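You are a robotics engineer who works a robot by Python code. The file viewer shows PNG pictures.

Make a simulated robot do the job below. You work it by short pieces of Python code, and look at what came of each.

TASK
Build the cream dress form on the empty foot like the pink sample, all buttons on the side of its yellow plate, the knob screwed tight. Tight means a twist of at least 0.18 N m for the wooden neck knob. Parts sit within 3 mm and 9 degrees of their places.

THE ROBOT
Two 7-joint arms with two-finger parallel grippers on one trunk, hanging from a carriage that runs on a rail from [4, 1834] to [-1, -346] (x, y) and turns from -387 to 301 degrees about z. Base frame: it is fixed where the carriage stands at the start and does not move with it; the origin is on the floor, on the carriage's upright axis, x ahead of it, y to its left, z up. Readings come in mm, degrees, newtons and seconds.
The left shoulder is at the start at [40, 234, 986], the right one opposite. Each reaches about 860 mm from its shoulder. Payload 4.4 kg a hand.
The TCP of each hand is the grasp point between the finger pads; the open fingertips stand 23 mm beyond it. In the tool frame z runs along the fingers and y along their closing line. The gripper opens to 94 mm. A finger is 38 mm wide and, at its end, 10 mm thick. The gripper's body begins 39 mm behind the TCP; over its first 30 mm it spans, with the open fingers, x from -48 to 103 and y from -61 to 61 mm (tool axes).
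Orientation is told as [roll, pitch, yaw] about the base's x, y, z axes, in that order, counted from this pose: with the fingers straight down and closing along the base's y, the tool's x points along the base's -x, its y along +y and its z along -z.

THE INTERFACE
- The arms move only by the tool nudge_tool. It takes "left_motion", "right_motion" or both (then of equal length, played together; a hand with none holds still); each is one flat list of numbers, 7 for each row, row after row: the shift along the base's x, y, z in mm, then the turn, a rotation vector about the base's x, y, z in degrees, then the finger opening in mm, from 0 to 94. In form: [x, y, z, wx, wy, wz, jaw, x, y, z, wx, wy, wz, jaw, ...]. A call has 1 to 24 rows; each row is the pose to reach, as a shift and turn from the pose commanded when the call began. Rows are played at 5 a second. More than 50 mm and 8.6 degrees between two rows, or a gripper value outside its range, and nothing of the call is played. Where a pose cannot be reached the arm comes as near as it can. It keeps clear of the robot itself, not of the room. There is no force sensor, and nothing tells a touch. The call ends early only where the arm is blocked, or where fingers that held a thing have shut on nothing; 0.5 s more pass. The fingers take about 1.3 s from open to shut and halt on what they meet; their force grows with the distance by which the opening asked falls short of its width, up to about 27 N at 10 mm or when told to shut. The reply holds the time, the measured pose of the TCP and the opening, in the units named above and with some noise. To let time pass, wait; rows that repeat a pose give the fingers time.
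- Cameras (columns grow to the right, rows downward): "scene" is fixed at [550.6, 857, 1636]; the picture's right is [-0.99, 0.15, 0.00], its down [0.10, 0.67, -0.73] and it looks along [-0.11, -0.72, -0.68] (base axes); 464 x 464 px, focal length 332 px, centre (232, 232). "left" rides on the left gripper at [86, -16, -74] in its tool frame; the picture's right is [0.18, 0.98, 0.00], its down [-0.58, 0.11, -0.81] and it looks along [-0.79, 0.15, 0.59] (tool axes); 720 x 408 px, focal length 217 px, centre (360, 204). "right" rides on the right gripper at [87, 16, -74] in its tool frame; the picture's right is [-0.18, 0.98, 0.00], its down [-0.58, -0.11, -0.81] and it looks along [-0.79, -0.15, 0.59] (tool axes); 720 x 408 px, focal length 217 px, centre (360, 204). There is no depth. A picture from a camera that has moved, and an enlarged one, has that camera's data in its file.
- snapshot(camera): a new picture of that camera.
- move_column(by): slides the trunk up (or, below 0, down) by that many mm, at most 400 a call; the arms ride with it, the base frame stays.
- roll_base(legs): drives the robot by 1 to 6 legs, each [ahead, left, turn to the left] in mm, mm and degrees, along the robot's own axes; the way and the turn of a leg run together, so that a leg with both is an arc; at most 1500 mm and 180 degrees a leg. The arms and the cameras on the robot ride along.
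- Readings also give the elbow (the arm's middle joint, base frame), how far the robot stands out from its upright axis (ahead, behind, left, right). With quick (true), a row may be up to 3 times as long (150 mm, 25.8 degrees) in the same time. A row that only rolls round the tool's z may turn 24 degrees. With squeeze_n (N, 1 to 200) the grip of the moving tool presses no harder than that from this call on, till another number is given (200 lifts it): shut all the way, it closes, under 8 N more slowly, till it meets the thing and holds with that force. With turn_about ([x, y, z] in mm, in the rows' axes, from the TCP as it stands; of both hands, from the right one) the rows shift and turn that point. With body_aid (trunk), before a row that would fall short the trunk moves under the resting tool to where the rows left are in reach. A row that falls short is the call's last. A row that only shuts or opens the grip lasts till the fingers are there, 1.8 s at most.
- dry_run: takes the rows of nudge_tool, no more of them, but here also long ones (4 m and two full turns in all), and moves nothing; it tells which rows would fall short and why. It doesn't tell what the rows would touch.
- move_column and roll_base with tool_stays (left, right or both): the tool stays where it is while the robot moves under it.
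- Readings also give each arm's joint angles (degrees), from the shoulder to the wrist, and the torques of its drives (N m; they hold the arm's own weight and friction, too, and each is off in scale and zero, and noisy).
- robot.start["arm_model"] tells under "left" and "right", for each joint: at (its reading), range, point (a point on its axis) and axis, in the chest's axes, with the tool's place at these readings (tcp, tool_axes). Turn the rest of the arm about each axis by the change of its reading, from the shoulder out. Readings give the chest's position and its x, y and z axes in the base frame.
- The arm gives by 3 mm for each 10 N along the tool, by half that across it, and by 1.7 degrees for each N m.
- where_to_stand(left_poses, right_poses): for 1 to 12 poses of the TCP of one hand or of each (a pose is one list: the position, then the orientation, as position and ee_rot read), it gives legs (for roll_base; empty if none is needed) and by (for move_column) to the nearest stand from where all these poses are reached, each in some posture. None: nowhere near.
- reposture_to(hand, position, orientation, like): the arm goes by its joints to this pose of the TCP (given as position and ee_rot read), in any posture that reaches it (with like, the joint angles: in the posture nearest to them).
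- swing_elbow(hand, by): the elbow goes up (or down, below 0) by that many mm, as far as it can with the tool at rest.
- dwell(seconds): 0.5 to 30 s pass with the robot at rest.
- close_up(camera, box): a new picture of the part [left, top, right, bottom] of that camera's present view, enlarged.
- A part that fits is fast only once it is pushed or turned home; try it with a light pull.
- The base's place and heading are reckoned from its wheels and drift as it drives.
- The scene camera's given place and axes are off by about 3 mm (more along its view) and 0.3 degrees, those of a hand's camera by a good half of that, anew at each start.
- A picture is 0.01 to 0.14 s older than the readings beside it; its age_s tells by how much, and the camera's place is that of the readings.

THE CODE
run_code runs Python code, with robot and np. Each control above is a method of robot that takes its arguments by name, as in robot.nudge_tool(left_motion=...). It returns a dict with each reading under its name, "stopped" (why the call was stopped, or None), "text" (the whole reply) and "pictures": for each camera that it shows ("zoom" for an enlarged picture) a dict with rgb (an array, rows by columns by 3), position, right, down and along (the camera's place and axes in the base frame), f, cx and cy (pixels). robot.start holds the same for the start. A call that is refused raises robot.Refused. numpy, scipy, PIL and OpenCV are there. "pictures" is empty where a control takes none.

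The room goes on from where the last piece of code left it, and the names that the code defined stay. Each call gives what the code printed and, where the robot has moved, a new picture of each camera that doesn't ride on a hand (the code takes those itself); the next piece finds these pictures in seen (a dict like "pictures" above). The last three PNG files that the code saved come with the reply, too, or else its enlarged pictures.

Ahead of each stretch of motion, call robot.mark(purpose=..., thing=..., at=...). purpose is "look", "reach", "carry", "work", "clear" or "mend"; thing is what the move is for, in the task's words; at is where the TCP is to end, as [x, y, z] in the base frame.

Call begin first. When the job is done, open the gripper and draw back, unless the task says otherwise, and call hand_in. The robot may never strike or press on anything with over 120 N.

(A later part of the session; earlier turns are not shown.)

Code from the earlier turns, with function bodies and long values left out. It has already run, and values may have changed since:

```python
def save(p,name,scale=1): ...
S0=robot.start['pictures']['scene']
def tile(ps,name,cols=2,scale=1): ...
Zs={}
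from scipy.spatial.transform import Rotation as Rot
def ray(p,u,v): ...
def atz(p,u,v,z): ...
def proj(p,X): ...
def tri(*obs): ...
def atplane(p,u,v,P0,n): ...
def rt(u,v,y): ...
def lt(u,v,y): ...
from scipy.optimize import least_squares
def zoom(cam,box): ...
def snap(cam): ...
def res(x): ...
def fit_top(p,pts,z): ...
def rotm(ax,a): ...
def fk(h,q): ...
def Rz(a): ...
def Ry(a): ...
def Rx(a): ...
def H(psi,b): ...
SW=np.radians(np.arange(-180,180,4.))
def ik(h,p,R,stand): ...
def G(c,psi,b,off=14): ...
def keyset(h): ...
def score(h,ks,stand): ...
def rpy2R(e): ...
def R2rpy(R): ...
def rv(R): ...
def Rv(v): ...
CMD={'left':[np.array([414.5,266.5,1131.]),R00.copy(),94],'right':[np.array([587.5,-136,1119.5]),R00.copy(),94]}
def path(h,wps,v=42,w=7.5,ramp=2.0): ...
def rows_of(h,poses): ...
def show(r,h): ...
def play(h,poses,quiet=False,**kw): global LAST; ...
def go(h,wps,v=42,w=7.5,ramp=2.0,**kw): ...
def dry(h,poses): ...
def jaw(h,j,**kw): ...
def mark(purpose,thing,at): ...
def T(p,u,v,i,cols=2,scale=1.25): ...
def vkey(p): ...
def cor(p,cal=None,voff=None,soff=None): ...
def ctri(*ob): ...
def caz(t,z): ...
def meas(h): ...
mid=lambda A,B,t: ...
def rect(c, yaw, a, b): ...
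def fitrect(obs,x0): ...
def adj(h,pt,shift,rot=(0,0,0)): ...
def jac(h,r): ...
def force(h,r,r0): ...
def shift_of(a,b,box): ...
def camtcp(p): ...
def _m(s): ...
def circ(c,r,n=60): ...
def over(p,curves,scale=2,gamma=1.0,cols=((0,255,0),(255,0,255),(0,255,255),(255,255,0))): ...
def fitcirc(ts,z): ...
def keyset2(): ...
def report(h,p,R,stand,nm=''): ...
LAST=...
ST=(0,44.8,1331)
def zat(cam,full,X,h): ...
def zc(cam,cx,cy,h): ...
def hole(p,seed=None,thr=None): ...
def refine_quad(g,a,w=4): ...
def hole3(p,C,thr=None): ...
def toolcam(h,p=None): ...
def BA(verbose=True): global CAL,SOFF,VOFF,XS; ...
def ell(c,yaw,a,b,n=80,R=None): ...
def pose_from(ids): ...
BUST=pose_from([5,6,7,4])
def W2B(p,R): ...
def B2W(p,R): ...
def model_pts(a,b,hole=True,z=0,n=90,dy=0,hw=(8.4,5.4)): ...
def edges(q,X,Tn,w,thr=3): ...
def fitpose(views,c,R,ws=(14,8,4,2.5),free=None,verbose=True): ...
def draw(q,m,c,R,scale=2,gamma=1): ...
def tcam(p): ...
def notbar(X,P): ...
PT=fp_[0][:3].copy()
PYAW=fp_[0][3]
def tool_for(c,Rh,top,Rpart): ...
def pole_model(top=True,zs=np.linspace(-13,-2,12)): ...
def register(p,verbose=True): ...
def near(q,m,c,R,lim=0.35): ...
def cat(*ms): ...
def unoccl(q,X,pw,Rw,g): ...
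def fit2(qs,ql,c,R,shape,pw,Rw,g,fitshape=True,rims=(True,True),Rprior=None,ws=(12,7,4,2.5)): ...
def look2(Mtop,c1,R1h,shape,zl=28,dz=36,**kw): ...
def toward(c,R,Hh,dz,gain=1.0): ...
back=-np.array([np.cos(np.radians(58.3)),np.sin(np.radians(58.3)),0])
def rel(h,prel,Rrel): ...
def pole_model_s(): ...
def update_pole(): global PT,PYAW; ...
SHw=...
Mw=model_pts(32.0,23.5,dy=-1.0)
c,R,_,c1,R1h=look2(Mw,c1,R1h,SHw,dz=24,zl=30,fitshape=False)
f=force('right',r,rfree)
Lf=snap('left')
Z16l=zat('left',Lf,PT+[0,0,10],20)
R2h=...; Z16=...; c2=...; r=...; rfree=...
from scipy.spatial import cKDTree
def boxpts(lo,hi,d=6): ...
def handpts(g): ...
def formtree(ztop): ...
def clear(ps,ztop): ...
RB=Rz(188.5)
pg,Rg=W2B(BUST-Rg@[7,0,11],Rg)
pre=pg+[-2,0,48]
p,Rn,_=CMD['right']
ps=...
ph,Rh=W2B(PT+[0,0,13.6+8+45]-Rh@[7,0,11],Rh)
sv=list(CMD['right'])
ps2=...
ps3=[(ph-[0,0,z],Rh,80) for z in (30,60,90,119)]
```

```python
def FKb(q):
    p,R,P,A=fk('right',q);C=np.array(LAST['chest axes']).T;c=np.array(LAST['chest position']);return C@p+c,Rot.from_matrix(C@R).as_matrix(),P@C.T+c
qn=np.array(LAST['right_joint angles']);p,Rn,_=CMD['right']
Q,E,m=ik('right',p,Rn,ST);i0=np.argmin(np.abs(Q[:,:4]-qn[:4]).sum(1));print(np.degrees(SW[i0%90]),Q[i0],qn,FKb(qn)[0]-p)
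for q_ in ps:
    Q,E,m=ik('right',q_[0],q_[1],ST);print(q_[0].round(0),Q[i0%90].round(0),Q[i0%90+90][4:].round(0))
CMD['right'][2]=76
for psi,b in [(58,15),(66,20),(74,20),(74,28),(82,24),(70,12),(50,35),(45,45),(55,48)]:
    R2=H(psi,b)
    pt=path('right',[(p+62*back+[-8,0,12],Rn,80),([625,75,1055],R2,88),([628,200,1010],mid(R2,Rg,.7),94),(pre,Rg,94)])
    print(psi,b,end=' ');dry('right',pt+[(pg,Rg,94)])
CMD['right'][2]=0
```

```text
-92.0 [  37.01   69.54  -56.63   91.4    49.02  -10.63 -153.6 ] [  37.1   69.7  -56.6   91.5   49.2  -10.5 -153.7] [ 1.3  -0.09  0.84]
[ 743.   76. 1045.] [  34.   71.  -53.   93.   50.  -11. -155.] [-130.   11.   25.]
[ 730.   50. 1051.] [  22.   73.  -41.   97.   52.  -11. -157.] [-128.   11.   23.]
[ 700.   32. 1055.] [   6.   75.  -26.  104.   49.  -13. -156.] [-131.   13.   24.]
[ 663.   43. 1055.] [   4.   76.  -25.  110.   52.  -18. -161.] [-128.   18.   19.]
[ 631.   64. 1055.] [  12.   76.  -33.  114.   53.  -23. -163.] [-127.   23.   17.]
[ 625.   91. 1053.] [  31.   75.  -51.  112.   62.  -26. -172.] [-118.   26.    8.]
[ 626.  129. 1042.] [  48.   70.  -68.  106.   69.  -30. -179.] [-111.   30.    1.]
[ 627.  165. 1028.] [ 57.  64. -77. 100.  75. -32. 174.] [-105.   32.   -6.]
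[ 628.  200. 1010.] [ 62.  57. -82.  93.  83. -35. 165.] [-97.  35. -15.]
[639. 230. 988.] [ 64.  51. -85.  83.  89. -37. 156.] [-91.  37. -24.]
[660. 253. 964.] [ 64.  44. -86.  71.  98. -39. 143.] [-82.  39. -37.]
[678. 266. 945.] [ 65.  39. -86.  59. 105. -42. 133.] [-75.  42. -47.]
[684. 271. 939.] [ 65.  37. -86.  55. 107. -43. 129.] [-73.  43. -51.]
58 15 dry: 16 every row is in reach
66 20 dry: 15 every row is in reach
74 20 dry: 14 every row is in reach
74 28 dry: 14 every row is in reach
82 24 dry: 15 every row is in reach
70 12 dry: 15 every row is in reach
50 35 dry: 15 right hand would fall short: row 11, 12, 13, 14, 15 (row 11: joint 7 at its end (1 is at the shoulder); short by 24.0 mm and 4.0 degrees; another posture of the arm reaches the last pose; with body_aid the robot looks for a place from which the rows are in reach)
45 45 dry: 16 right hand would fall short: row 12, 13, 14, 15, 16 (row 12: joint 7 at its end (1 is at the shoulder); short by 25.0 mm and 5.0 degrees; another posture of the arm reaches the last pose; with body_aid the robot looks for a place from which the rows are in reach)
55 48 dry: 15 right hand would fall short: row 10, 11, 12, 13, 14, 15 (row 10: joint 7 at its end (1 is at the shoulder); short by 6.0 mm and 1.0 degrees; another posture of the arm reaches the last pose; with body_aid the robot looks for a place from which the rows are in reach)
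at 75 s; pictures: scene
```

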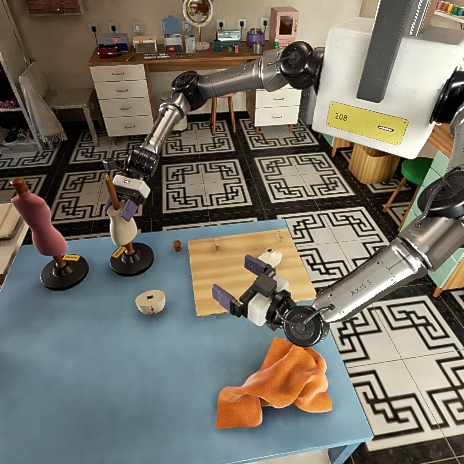

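```python
CMD['right'][2]=76
cands={}
for psi,b in [(74,20),(82,24),(90,18),(95,22),(88,12)]:
    R2=H(psi,b)
    pt=path('right',[(p+62*back+[-8,0,12],mid(Rn,R2,.25),80),([625,70,1055],R2,88),([622,200,1005],mid(R2,Rg,.55),94),(pre,Rg,94)])
    cands[psi,b]=pt
    print(psi,b,[tuple(ik('right',q_[0],q_[1],ST)[0][i0%90][4:6].round().astype(int).tolist()) for q_ in pt]);clear(pt,1054);dry('right',pt+[(pg,Rg,94)]+ps2[2::3]+ps3[-1:])
CMD['right'][2]=0
```

```text
74 20 [(52, -10), (63, -10), (72, -9), (68, -7), (63, -5), (71, -9), (71, -14), (74, -19), (80, -23), (89, -29), (99, -36), (105, -41), (107, -43)]
clearance hand,wrist [(13, 85), (17, 114), (25, 144), (24, 155), (41, 158), (44, 134), (50, 105), (56, 81), (65, 63), (61, 45), (53, 26), (55, 19), (57, 18)]
dry: 21 every row is in reach
82 24 [(54, -10), (70, -10), (89, -11), (100, -12), (109, -13), (104, -16), (94, -19), (89, -22), (88, -26), (93, -31), (100, -37), (106, -42), (107, -43)]
clearance hand,wrist [(14, 85), (18, 114), (23, 143), (20, 151), (40, 150), (44, 126), (47, 97), (53, 74), (59, 58), (57, 42), (53, 25), (55, 19), (57, 18)]
dry: 21 every row is in reach
90 18 [(55, -10), (76, -9), (109, -11), (130, -13), (141, -16), (149, -21), (136, -21), (121, -21), (109, -22), (101, -26), (100, -31), (103, -37), (106, -42), (107, -43)]
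clearance hand,wrist [(15, 85), (18, 114), (22, 143), (18, 149), (30, 148), (44, 136), (44, 112), (43, 83), (51, 61), (54, 47), (53, 34), (51, 22), (55, 18), (57, 18)]
dry: 22 every row is in reach
95 22 [(56, -10), (81, -10), (112, -13), (127, -16), (134, -20), (140, -25), (135, -28), (122, -26), (112, -27), (104, -29), (101, -33), (103, -38), (106, -42), (107, -43)]
clearance hand,wrist [(15, 86), (17, 115), (20, 142), (16, 147), (28, 145), (43, 134), (43, 112), (40, 82), (48, 59), (50, 45), (52, 34), (51, 22), (55, 18), (57, 18)]
dry: 22 every row is in reach
88 12 [(54, -10), (76, -8), (117, -9), (145, -11), (159, -15), (167, -21), (152, -19), (131, -18), (115, -19), (103, -23), (100, -29), (103, -36), (106, -41), (107, -43)]
clearance hand,wrist [(15, 85), (18, 115), (22, 143), (20, 150), (32, 149), (45, 138), (44, 115), (44, 85), (51, 61), (56, 46), (54, 34), (51, 21), (55, 18), (57, 18)]
dry: 22 every row is in reach
at 75 s; pictures: scene
```

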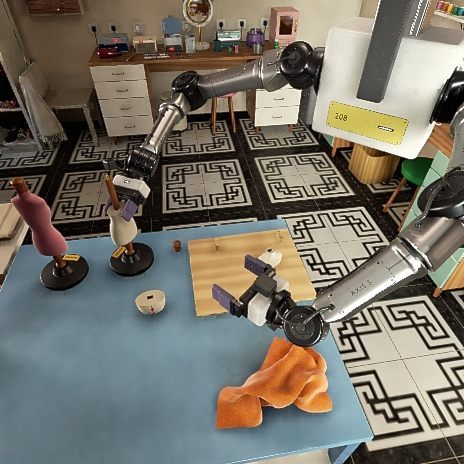

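```python
CMD['right'][2]=76
R2=H(80,12)
pt=path('right',[(p+62*back+[-8,0,12],H(61,16),80),([625,70,1055],R2,88),([622,200,1005],mid(R2,Rg,.55),94),(pre,Rg,94)])
print([tuple(ik('right',q_[0],q_[1],ST)[0][i0%90][4:6].round().astype(int).tolist()) for q_ in pt]);clear(pt,1054)
ok=dry('right',pt+[(pg,Rg,94)]+ps2[2::3]+ps3[-1:])
CMD['right'][2]=0
if ok:
    mark('clear','waist section',p+62*back)
    r=jaw('right',76,quiet=True)
    mark('reach','bust section',pg)
    r=play('right',pt)
    R20=snap('right');save(R20,'a.png',2)
    Z20=zat('right',R20,BUST,70)
    Mb=model_pts(39.9,24.7,dy=-0.5)
    pw,Rw=B2W(*camtcp(R20))
    c0,R0h=fitpose([(tcam(Z20),Mb,notbar)],Rw.T@(BUST-pw),Rw.T@RB)
    print('world',Rw@c0+pw,rv(RB.T@Rw@R0h))
    save({'rgb':draw(tcam(Z20),Mb,c0,R0h)},'b.png');save(zat('scene',S0,[720,170,1000],75),'c.png',2.5)
```

```text
[(48, -9), (42, -5), (-100, -2), (-167, -5), (-176, -9), (157, -10), (117, -10), (98, -14), (92, -20), (94, -27), (101, -35), (106, -41), (107, -43)]
clearance hand,wrist [(14, 86), (19, 117), (28, 147), (26, 156), (41, 153), (44, 131), (48, 101), (52, 74), (61, 56), (59, 40), (52, 24), (55, 18), (57, 18)]
dry: 21 every row is in reach
t 79.2 stopped None right [684.4, 271.3, 940.6] [-0.2, 33.8, -81.3] grip 93.8 | err [-0.06  0.73  1.8 ] [-0.22  0.13  0.12]
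   q [82.8, 31.9, -130.2, 54.8, -24.2, 30.1, -70.3] tau [23.79, 0.21, 5.34, -5.47, 0.05, -0.24, 0.15] elbow [551.3, -33.8, 1271.1] chest [0.6, 0.0, 1329.4]
fit n [103] med 0.11
world [686.08 281.6  885.42] [ 6.1   0.15 -0.46]
at 79 s; pictures: scene, a.png, b.png, c.png
```

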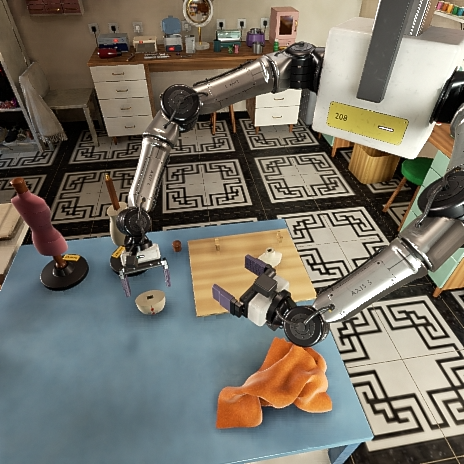

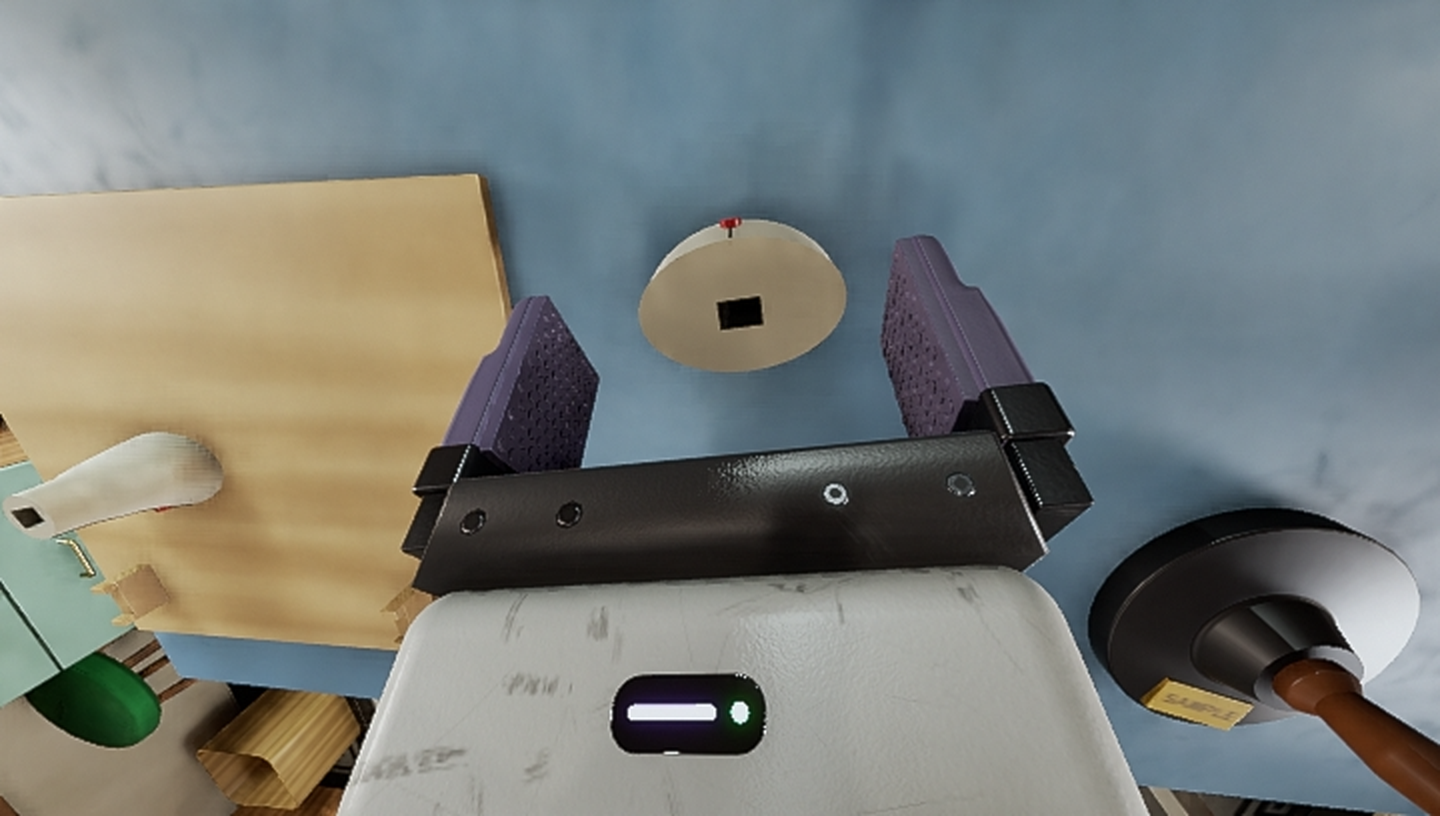

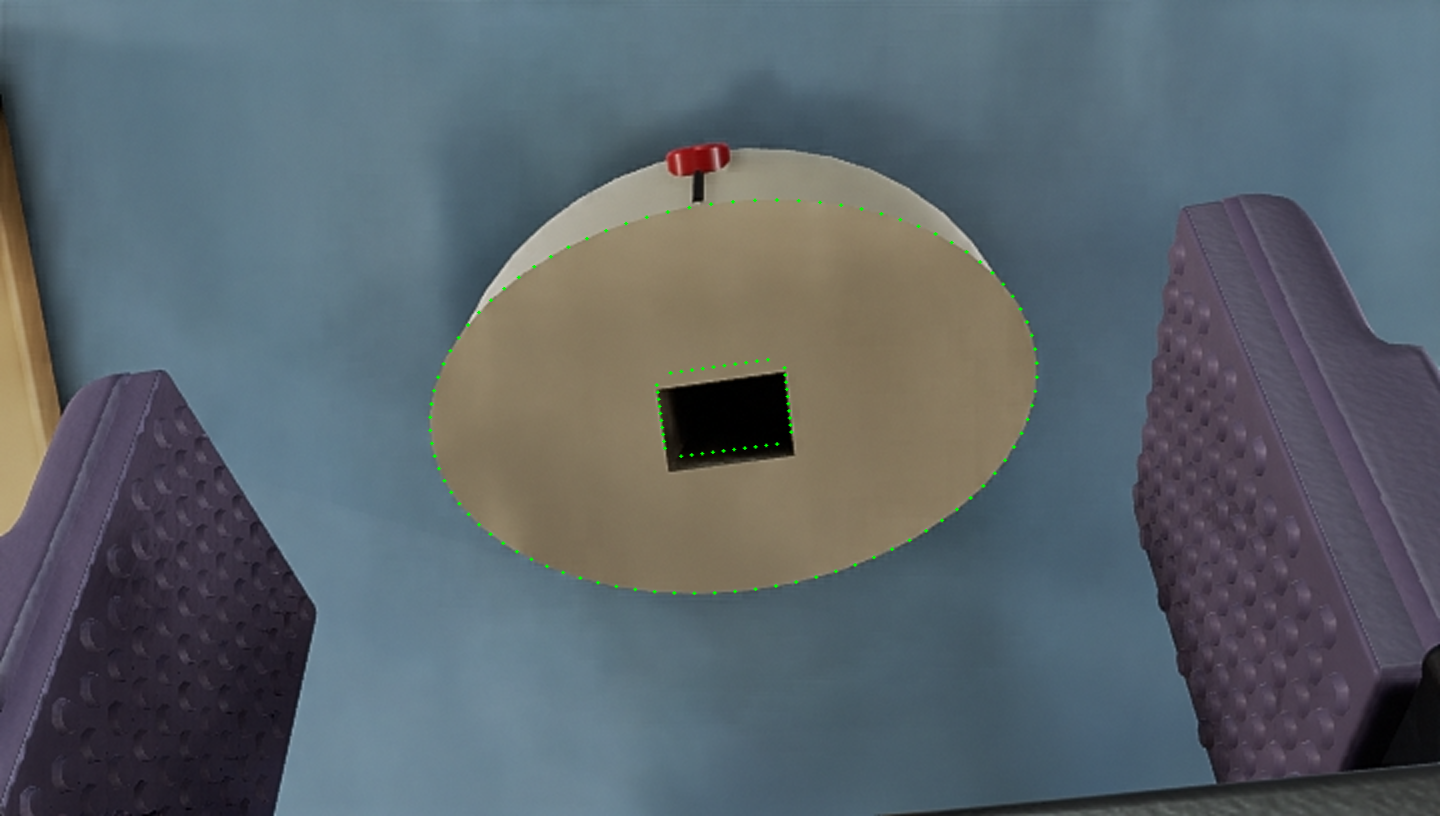

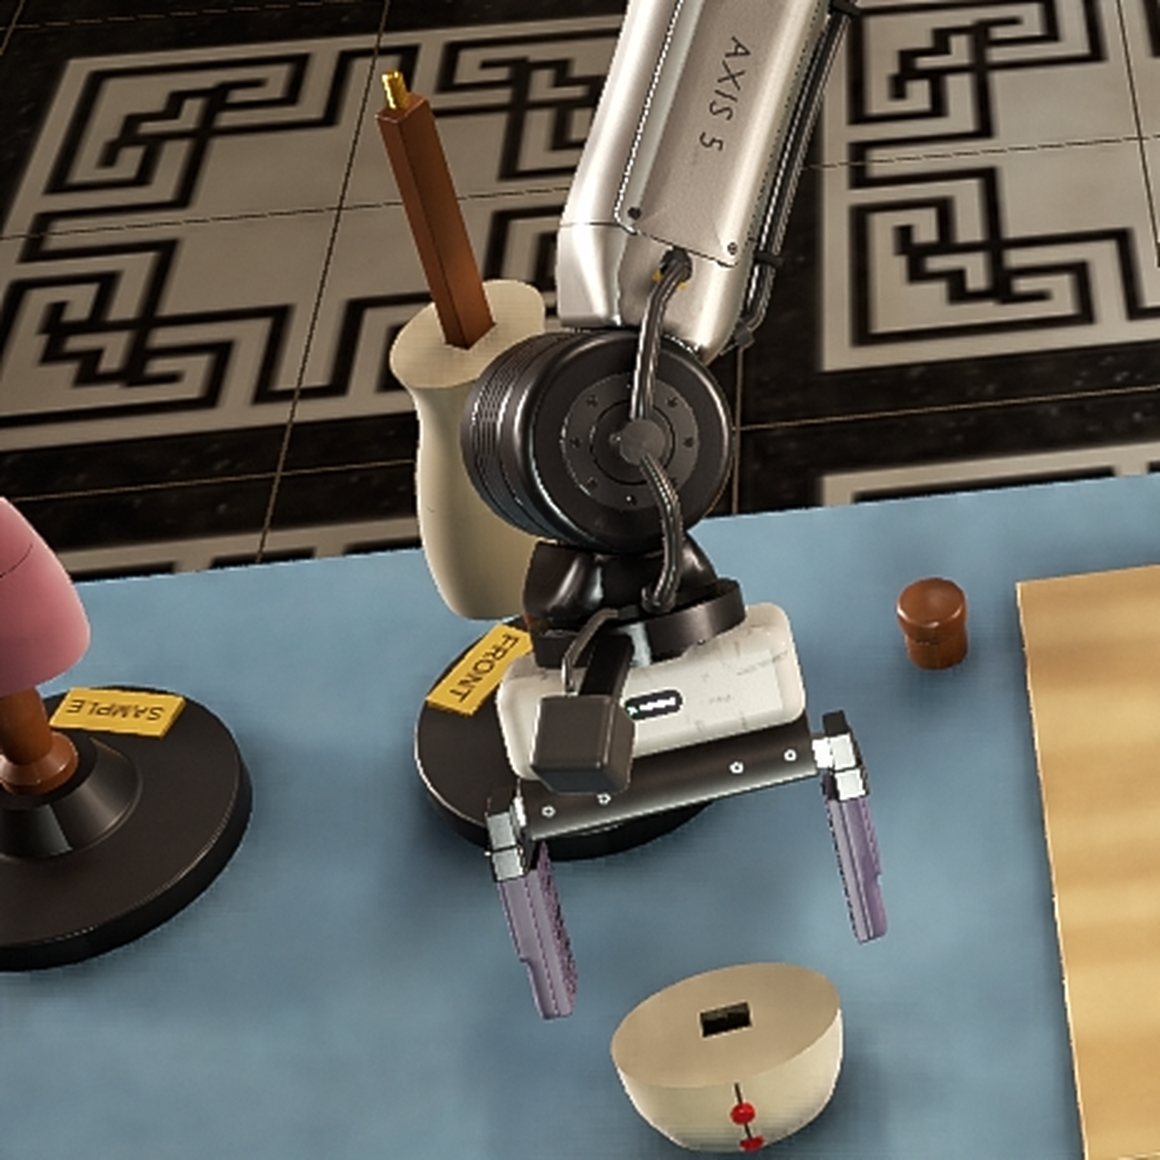

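```python
def model_pts(a,b,hole=True,z=0,n=90,dy=0,hw=(8.4,5.4)):
    P=[];Tn=[];K=[]
    t=np.linspace(0,2*np.pi,n,endpoint=False);bb=b+dy*np.sign(np.sin(t))
    P+=list(np.stack([a*np.cos(t),bb*np.sin(t),0*t+z],1));Tn+=list(np.stack([-a*np.sin(t),bb*np.cos(t),0*t],1));K+=[0]*n
    if hole:
        C=np.array([[-1,-1],[1,-1],[1,1],[-1,1]])*hw
        for i in range(4):
            for s in np.linspace(.12,.88,10):
                P.append([*(C[i]+(C[(i+1)%4]-C[i])*s),z]);Tn.append([*(C[(i+1)%4]-C[i]),0]);K.append(1)
    Tn=np.array(Tn,float);return np.array(P,float),Tn/np.linalg.norm(Tn,axis=1)[:,None],np.array(K)
def fitshape(q,c,R,sh,ws=(14,8,4,2.5)):
    "position, yaw and outline, with the tilt known"
    sh=np.array(sh,float)
    for w in ws:
        P,Tn,K=model_pts(sh[0],sh[1],dy=sh[2]);e,n,ok=edges(q,P@R.T+c,Tn@R.T,w)
        def res(x):
            P=model_pts(sh[0]+x[4],sh[1]+x[5],dy=sh[2]+x[6])[0];return ((proj(q,P@(R@Rz(x[3])).T+c+R@[x[0],x[1],0])-e)*n).sum(1)[ok]
        s=least_squares(res,np.zeros(7),loss='soft_l1',f_scale=max(.3,w/5));x=s.x;c=c+R@[x[0],x[1],0];R=R@Rz(x[3]);sh=sh+x[4:]
    print('shape',sh,'med',np.median(abs(s.fun)).round(2),ok.sum());return c,R,sh
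cb,Rb,shb=fitshape(cor(Zs['bust']),BUST,RB,[39.9,24.7,-1.5],ws=(6,4,2.5));print(cb,rv(Rb))
c0,R0h,shb2=fitshape(tcam(Z20),Rw.T@(BUST-pw),Rw.T@RB,shb)
Mb=model_pts(shb2[0]*40/shb2[0],shb2[1]*40/shb2[0],dy=shb2[2])
c0,R0h=fitpose([(tcam(Z20),Mb,notbar)],c0,R0h)
print('world',Rw@c0+pw,rv(RB.T@Rw@R0h))
save({'rgb':draw(tcam(Z20),Mb,c0,R0h)},'b.png')
z=update_pole()
def armclear(ztop):
    p,R,P=FKb(LAST['right_joint angles']);tr=formtree(ztop);_,_,_,A=fk('right',LAST['right_joint angles']);a6=np.array(LAST['chest axes']).T@A[5]
    print('forearm axis to form',min(tr.query(B2W(P[4]+(P[5]-P[4])*t,R)[0])[0] for t in np.linspace(0,1,12)),'wrist',P[5],'axis',a6)
armclear(1054)
```

```text
shape [39.61 24.98 -2.12] med 0.49 115
[685.47 281.99 885.66] [  -0.     -0.   -171.38]
shape [39.16 27.79 -5.04] med 0.34 113
fit n [112] med 0.54
world [686.1  279.43 882.68] [-1.1   1.51  0.4 ]
fit n [36] med 0.21
pole top moved [-0.06  0.01  0.  ] [0.   0.   0.04] by template [-0.07  0.05  0.  ] 0.88
forearm axis to form 78.93152822640424 wrist [ 699.7   182.05 1073.94] axis [-0.45  0.72  0.52]
at 79 s; pictures: b.png
```

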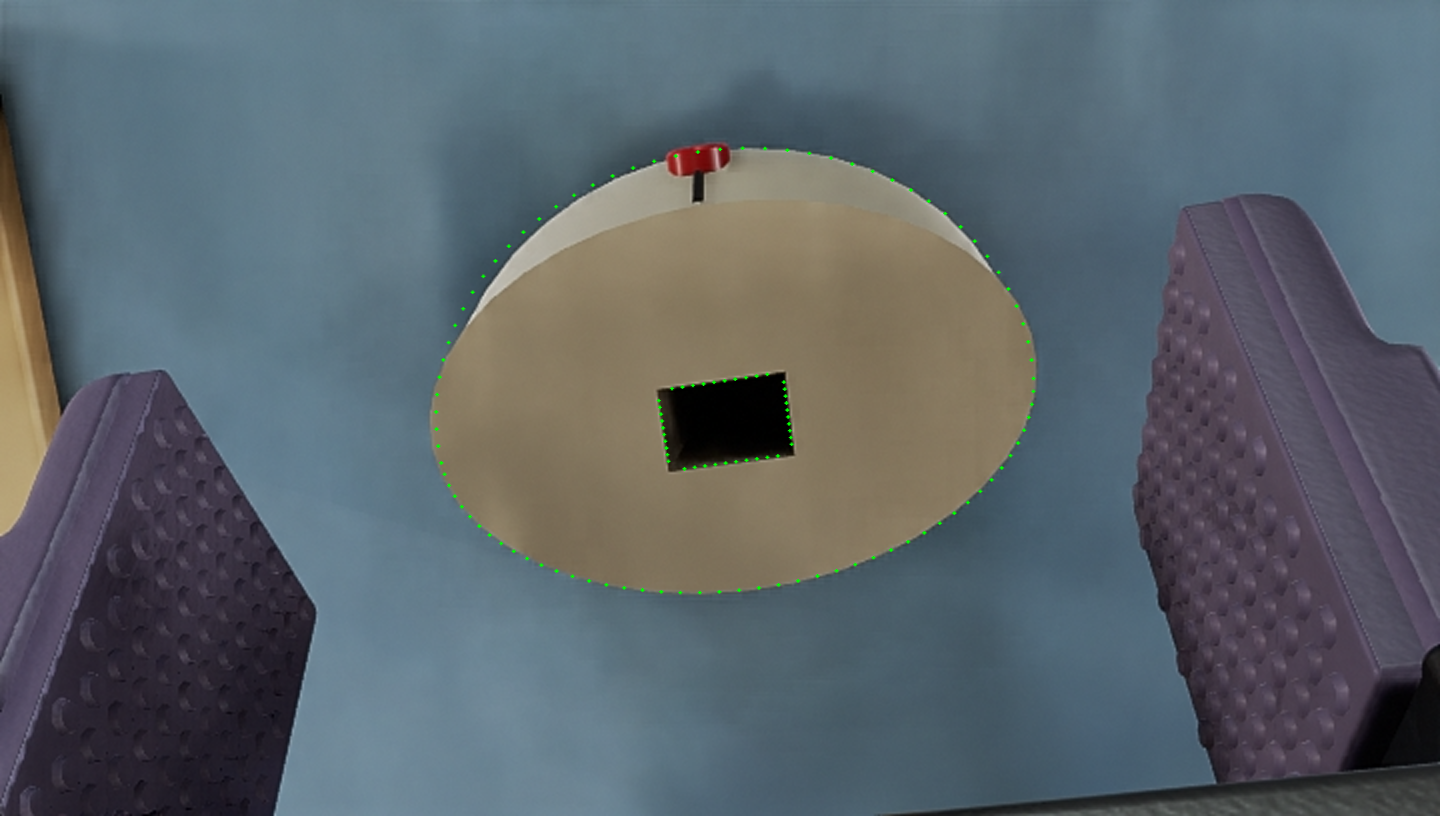

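```python
def model_pts(a,b,hole=True,z=0,n=90,dy=0,hw=(8.4,5.4)):
    P=[];Tn=[];K=[]
    t=np.linspace(0,2*np.pi,n,endpoint=False)
    P+=list(np.stack([a*np.cos(t),b*np.sin(t)+dy,0*t+z],1));Tn+=list(np.stack([-a*np.sin(t),b*np.cos(t),0*t],1));K+=[0]*n
    if hole:
        C=np.array([[-1,-1],[1,-1],[1,1],[-1,1]])*hw
        for i in range(4):
            for s in np.linspace(.12,.88,10):
                P.append([*(C[i]+(C[(i+1)%4]-C[i])*s),z]);Tn.append([*(C[(i+1)%4]-C[i]),0]);K.append(1)
    Tn=np.array(Tn,float);return np.array(P,float),Tn/np.linalg.norm(Tn,axis=1)[:,None],np.array(K)
cb,Rb,shb=fitshape(cor(Zs['bust']),BUST,RB,[39.9,24.7,-2],ws=(6,4,2.5));print(cb,rv(Rb))
Mb=model_pts(40,25,dy=-2)
c0,R0h=fitpose([(tcam(Z20),Mb,None)],Rw.T@(np.array([686.1,279.9,885.4])-pw),Rw.T@RB,ws=(6,4,2.5))
print('world',Rw@c0+pw,rv(RB.T@Rw@R0h))
Rlev=Rw.T@RB@Rz(rv(RB.T@Rw@R0h)[2])
Rr=Rlev@H(-90,56);pr=c0+R0h@[0,-2,0]-Rr@[8.5,0,11]
pg,Rg=rel('right',pr,Rr);print(pg,rv(Rr))
clear([(pg,Rg,94)],1054)
if np.linalg.norm(rv(RB.T@Rw@R0h))<1.5:
    r=go('right',[(pg,Rg,94)],v=16)
    Z21=zc('right',360,145,85);c0,R0h=fitpose([(tcam(Z21),Mb,notbar)],Rr.T@(c0-pr),Rr.T@R0h,ws=(8,5,3,2))
    print('rim centre in tool',c0+R0h@[0,-2,0],rv(H(-90,56)@R0h))
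    save({'rgb':draw(tcam(Z21),Mb,c0,R0h)},'a.png');armclear(1054);z=update_pole()
    save(zat('scene',S0,[720,190,960],70),'c.png',2)
```

```text
shape [39.91 24.98 -2.  ] med 0.1 123
[685.5  281.88 885.66] [  -0.     -0.   -171.42]
fit n [125] med 0.1
world [686.32 279.66 884.76] [ 0.19  0.07 -0.17]
[687.01 268.75 887.73] [-0.29  0.1   0.28]
clearance hand,wrist [(47, 12)]
t 80.6 stopped None right [687.5, 266.6, 886.5] [0.0, 34.2, -81.7] grip 93.8 | err [ 0.49 -2.15 -1.23] [0.09 0.1  0.  ]
   q [73.5, 28.8, -124.0, 43.9, -22.9, 32.2, -76.5] tau [23.76, 1.16, 4.97, -5.07, 0.16, -0.22, 0.13] elbow [534.1, -22.6, 1217.0] chest [0.6, -0.1, 1329.4]
fit n [125] med 0.19
rim centre in tool [10.79 -0.49 10.21] [ 0.43 -0.01  0.14]
forearm axis to form 66.34866009615902 wrist [ 701.31  177.95 1020.08] axis [-0.35  0.76  0.55]
fit n [36] med 0.26
pole top moved [-0.07  0.06  0.  ] [0.   0.   0.22] by template [-0.08  0.09  0.  ] 0.94
at 81 s; pictures: scene, a.png, c.png
```

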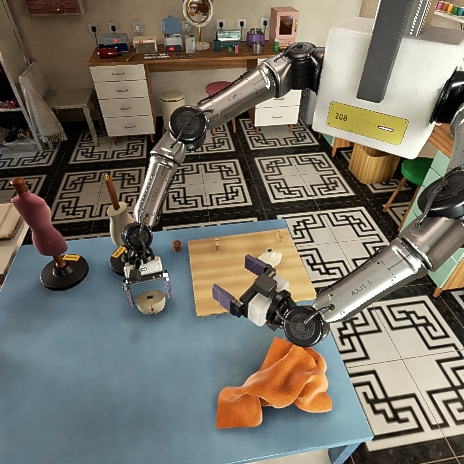

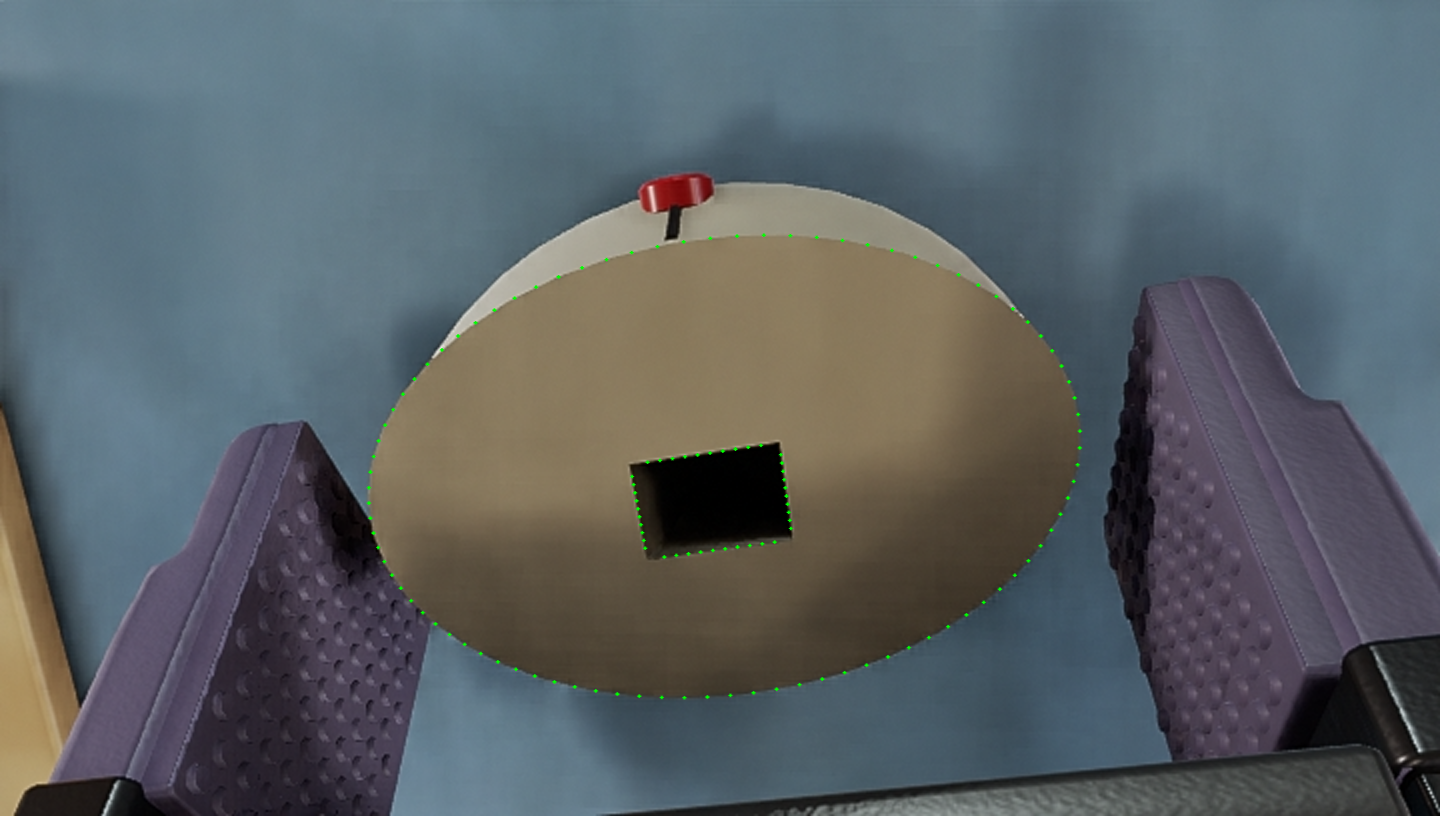

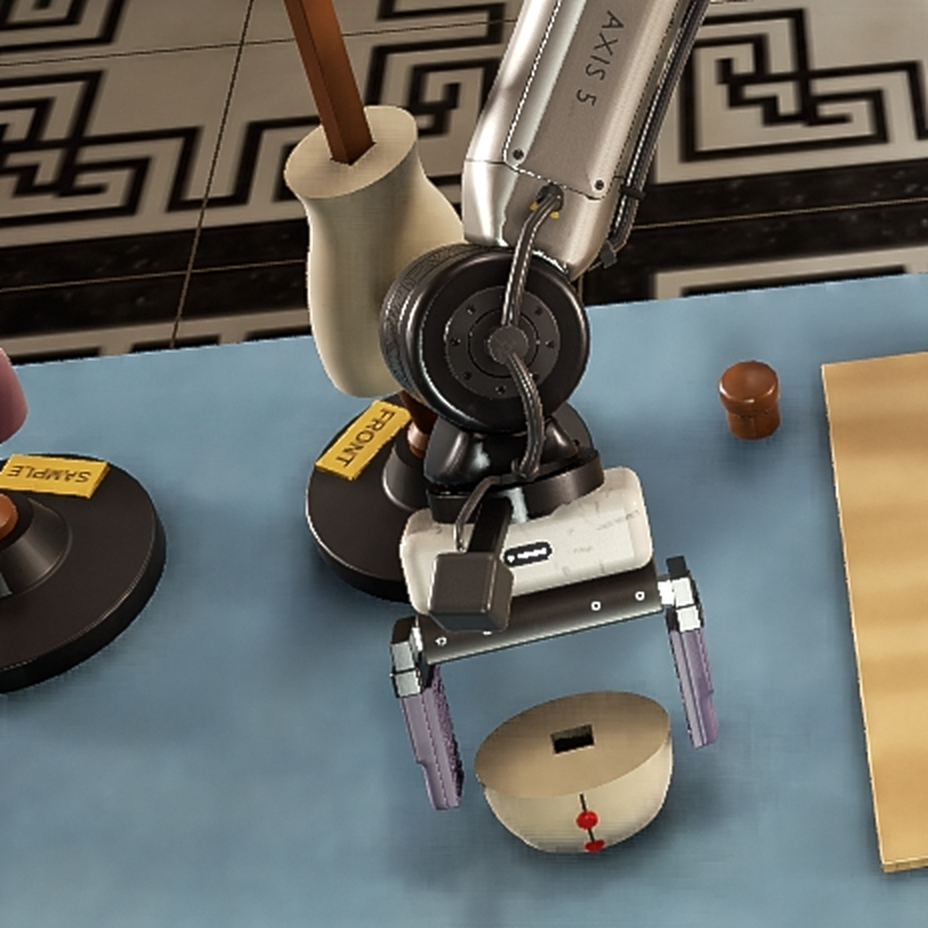

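```python
r=jaw('right',0,squeeze_n=24)
Z22=zc('right',360,145,85);c1,R1h=fitpose([(tcam(Z22),Mb,notbar)],c0,R0h,ws=(8,5,3,2));print(c1,rv(R0h.T@R1h))
save({'rgb':draw(tcam(Z22),Mb,c1,R1h)},'c.png')
if r['right_grip_width']>74 and np.linalg.norm(rv(R0h.T@R1h))<4:
    ph,Rh=tool_for(c1,R1h,PT+[-1,-1,13.6+9+45],Rz(PYAW))
    p,R,_=CMD['right']
    ps=path('right',[(p+[-6,0,40],R,0),([650,250,1060],mid(R,Rh,.3),0),([690,170,1215],mid(R,Rh,.75),0),(ph+[-15,20,14],Rh,0),(ph,Rh,0)],w=8.3)
    if dry('right',ps) and dry('right',ps+[(ph-[0,0,z],Rh,0) for z in (40,80,122)]):
        mark('carry','bust section',ph-[0,0,120])
        r=play('right',ps)
        Z22=zc('right',360,145,85);c2,R2h=fitpose([(tcam(Z22),Mb,notbar)],c1,R1h,ws=(8,5,3,2));print(c2,rv(R1h.T@R2h))
        save({'rgb':draw(tcam(Z22),Mb,c2,R2h)},'c.png')
        c,R,SHb,c1,R1h=look2(Mb,c2,R2h,[39.95,25,31.98,23.45,45,-2,-1],dz=36,zl=28,fitshape=[3,3,3,3,.1,3,3])
```

```text
t 81.9 stopped None right [687.4, 266.8, 886.5] [0.0, 34.3, -81.7] grip 78.2 | err [ 0.39 -1.95 -1.23] [0.19 0.11 0.  ]
   q [73.5, 28.8, -124.0, 43.9, -22.9, 32.1, -76.5] tau [23.69, 1.31, 4.88, -5.44, 0.12, -0.21, 0.04] elbow [534.1, -22.6, 1217.0] chest [0.6, 0.0, 1329.4]
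fit n [120] med 0.17
[ 8.98 -0.18  9.  ] [-0.08 -0.01 -0.01]
dry: 20 every row is in reach
dry: 23 every row is in reach
t 86.7 stopped None right [739.7, 97.4, 1220.8] [0.0, 34.3, 148.7] grip 78.2 | err [-1.11 -1.13 -0.1 ] [0.05 0.04 0.05]
   q [114.4, 49.9, -124.0, 87.8, -106.0, 88.3, 112.1] tau [20.42, -5.04, 7.92, -4.91, -0.83, 0.2, 0.04] elbow [558.6, -156.6, 1421.8] chest [0.6, 0.0, 1329.9]
fit n [123] med 0.19
[ 8.74 -0.18  9.16] [ 0.02 -0.07  0.07]
fit n [124] med 0.25
in hand [ 8.75 -0.19  9.15] by hand cam: bottom-pole [-1.59 -1.83 21.05] [ 0.04 -0.05  0.06]
register px [0.65 3.34] 0.28
n [0, 32, 129, 30] med 0.1 shape [39.82 25.09 31.83 23.42 44.86 -1.99 -0.92]
bottom-pole [-1.   -0.79 21.35] rot err [0.21 0.05 0.12]
at 87 s; pictures: scene, c.png, a.png, b.png
```

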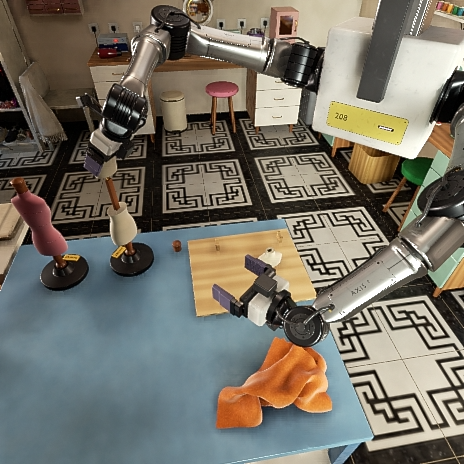

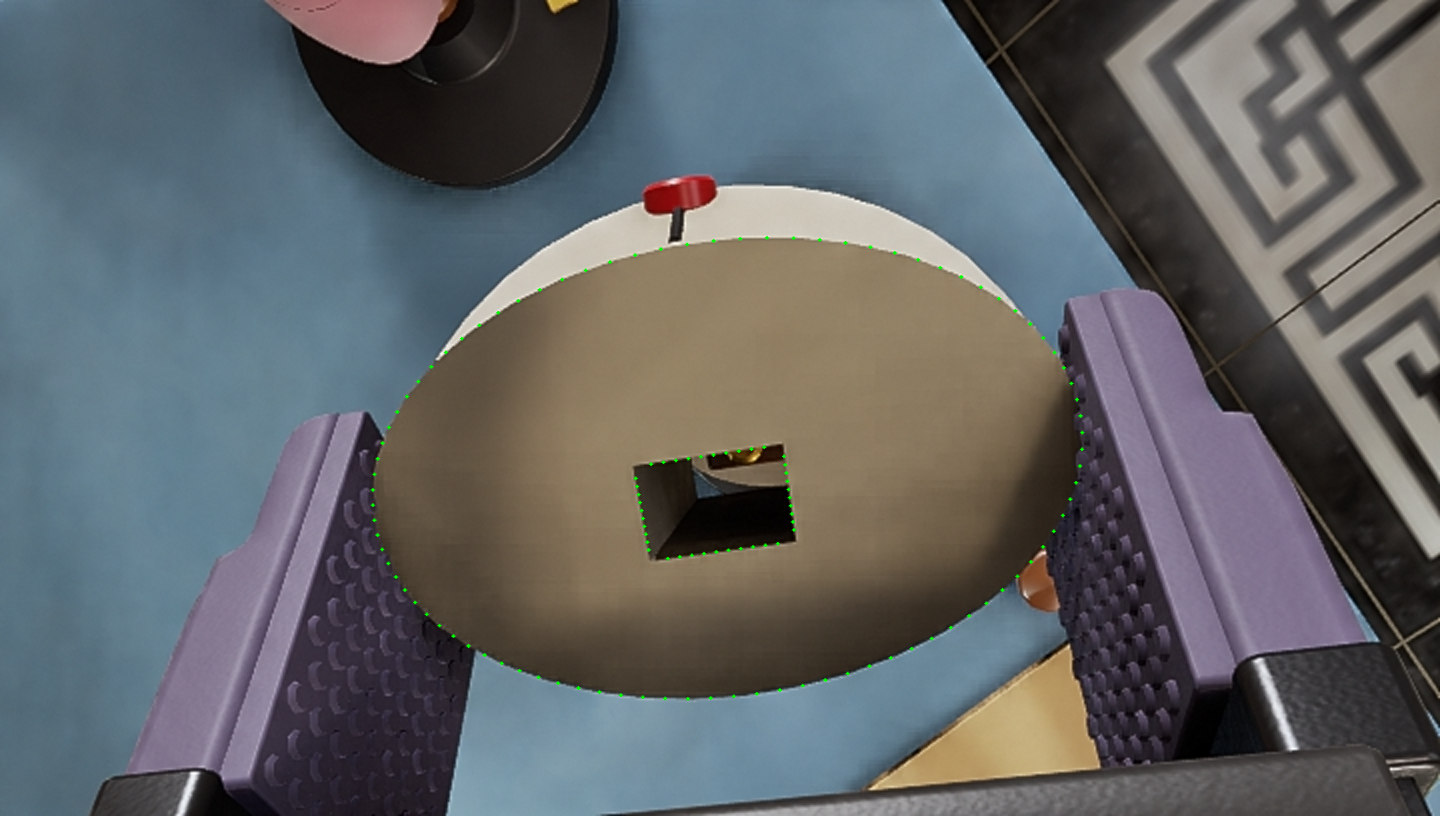

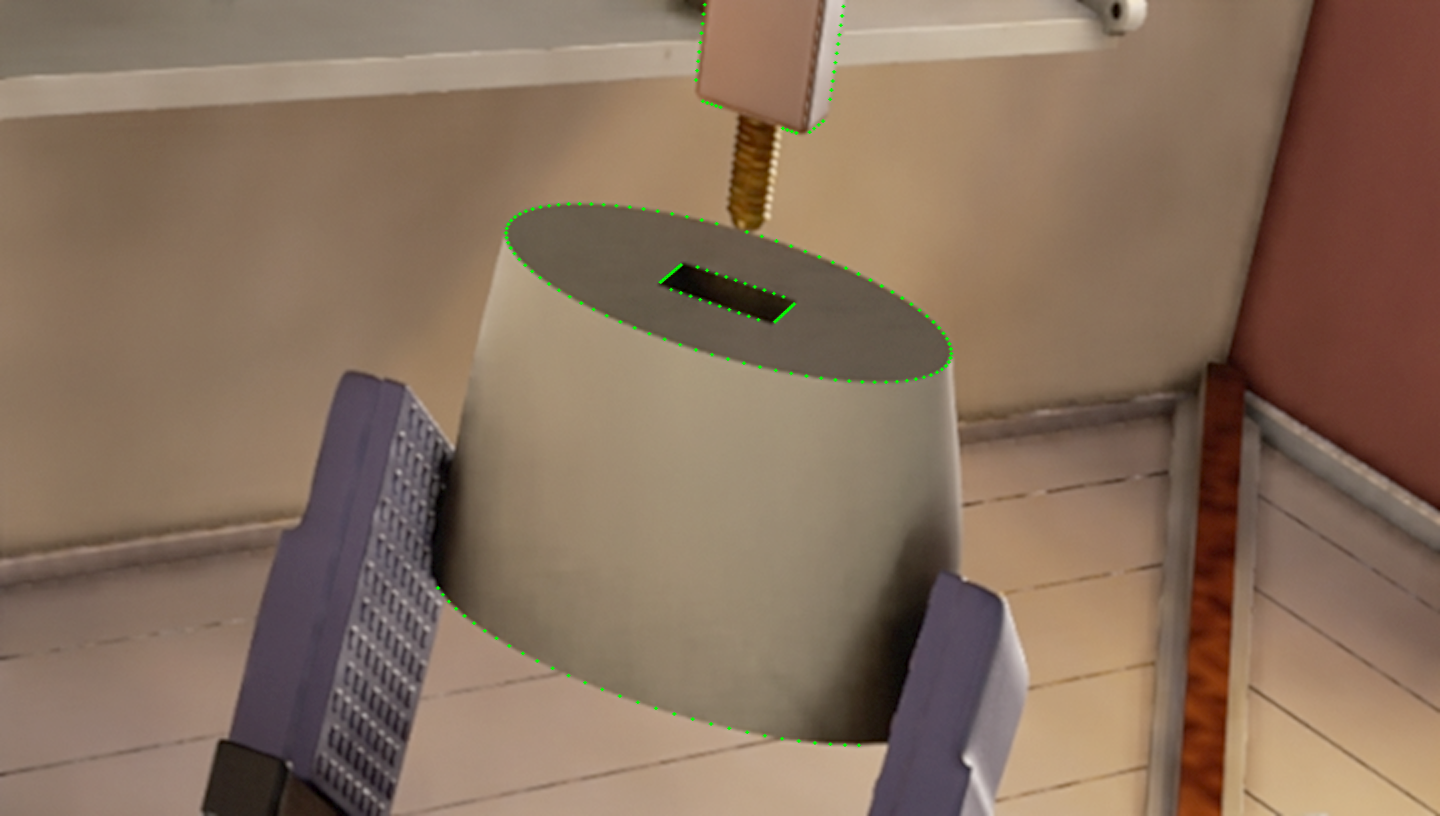

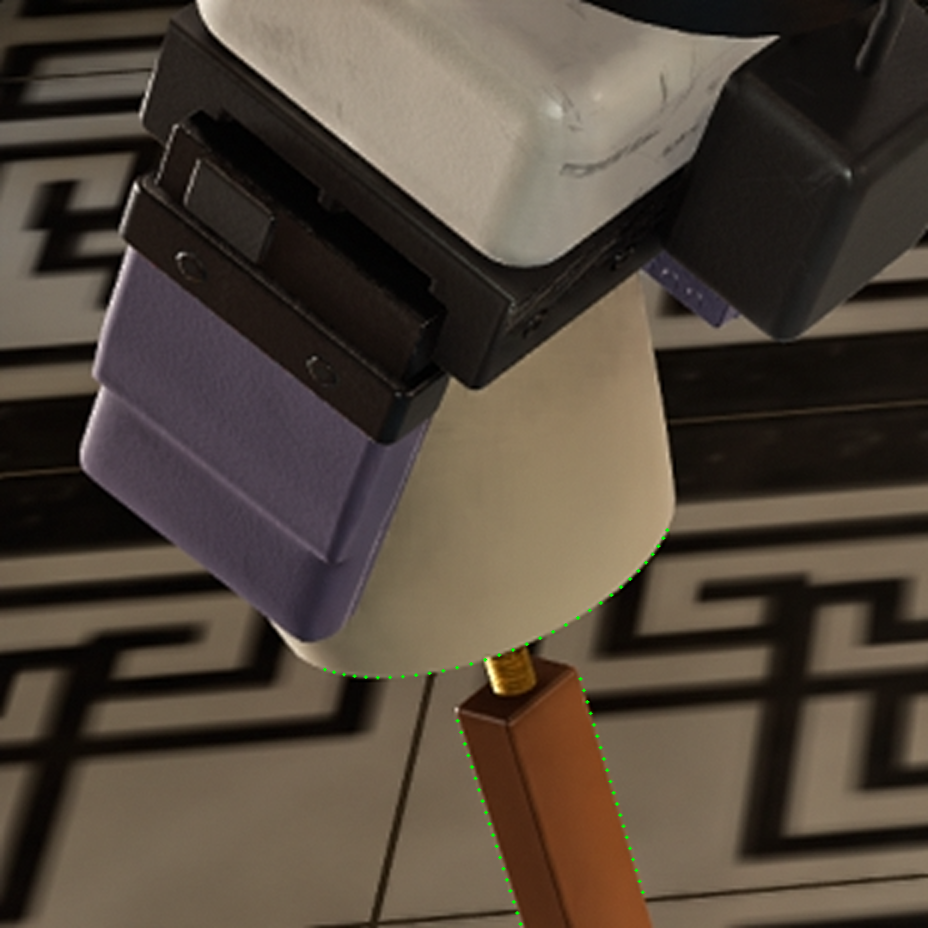

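```python
p,Rn=toward(c,R,SHb[4],2.4,gain=.6)
r=go('right',[(p,Rn,0)],v=8,ramp=1);rfree=r
c,R,_,c1,R1h=look2(Mb,c1,R1h,SHb,dz=22,zl=28,fitshape=False)
save(zc('right',359,165,28),'c.png',1.5)
```

```text
t 88.0 stopped None right [742.4, 99.3, 1201.3] [0.0, 34.3, 148.7] grip 78.2 | err [ 0.6  -0.15 -0.63] [0.17 0.07 0.12]
   q [110.7, 50.4, -121.5, 87.5, -108.3, 88.0, 112.6] tau [20.71, -5.36, 8.34, -4.5, -0.79, 0.31, 0.15] elbow [559.6, -154.5, 1408.2] chest [0.6, 0.0, 1330.0]
fit n [125] med 0.27
in hand [ 8.74 -0.2   9.18] by hand cam: bottom-pole [-0.77 -1.01  3.15] [0.06 0.07 0.24]
register px [0.59 3.43] 0.2
n [0, 31, 121, 29] med 0.1 shape [39.82 25.09 31.82 23.42 44.86 -1.99 -0.92]
bottom-pole [0.53 0.11 2.09] rot err [0.17 0.04 0.25]
at 88 s; pictures: scene, a.png, b.png, c.png
```

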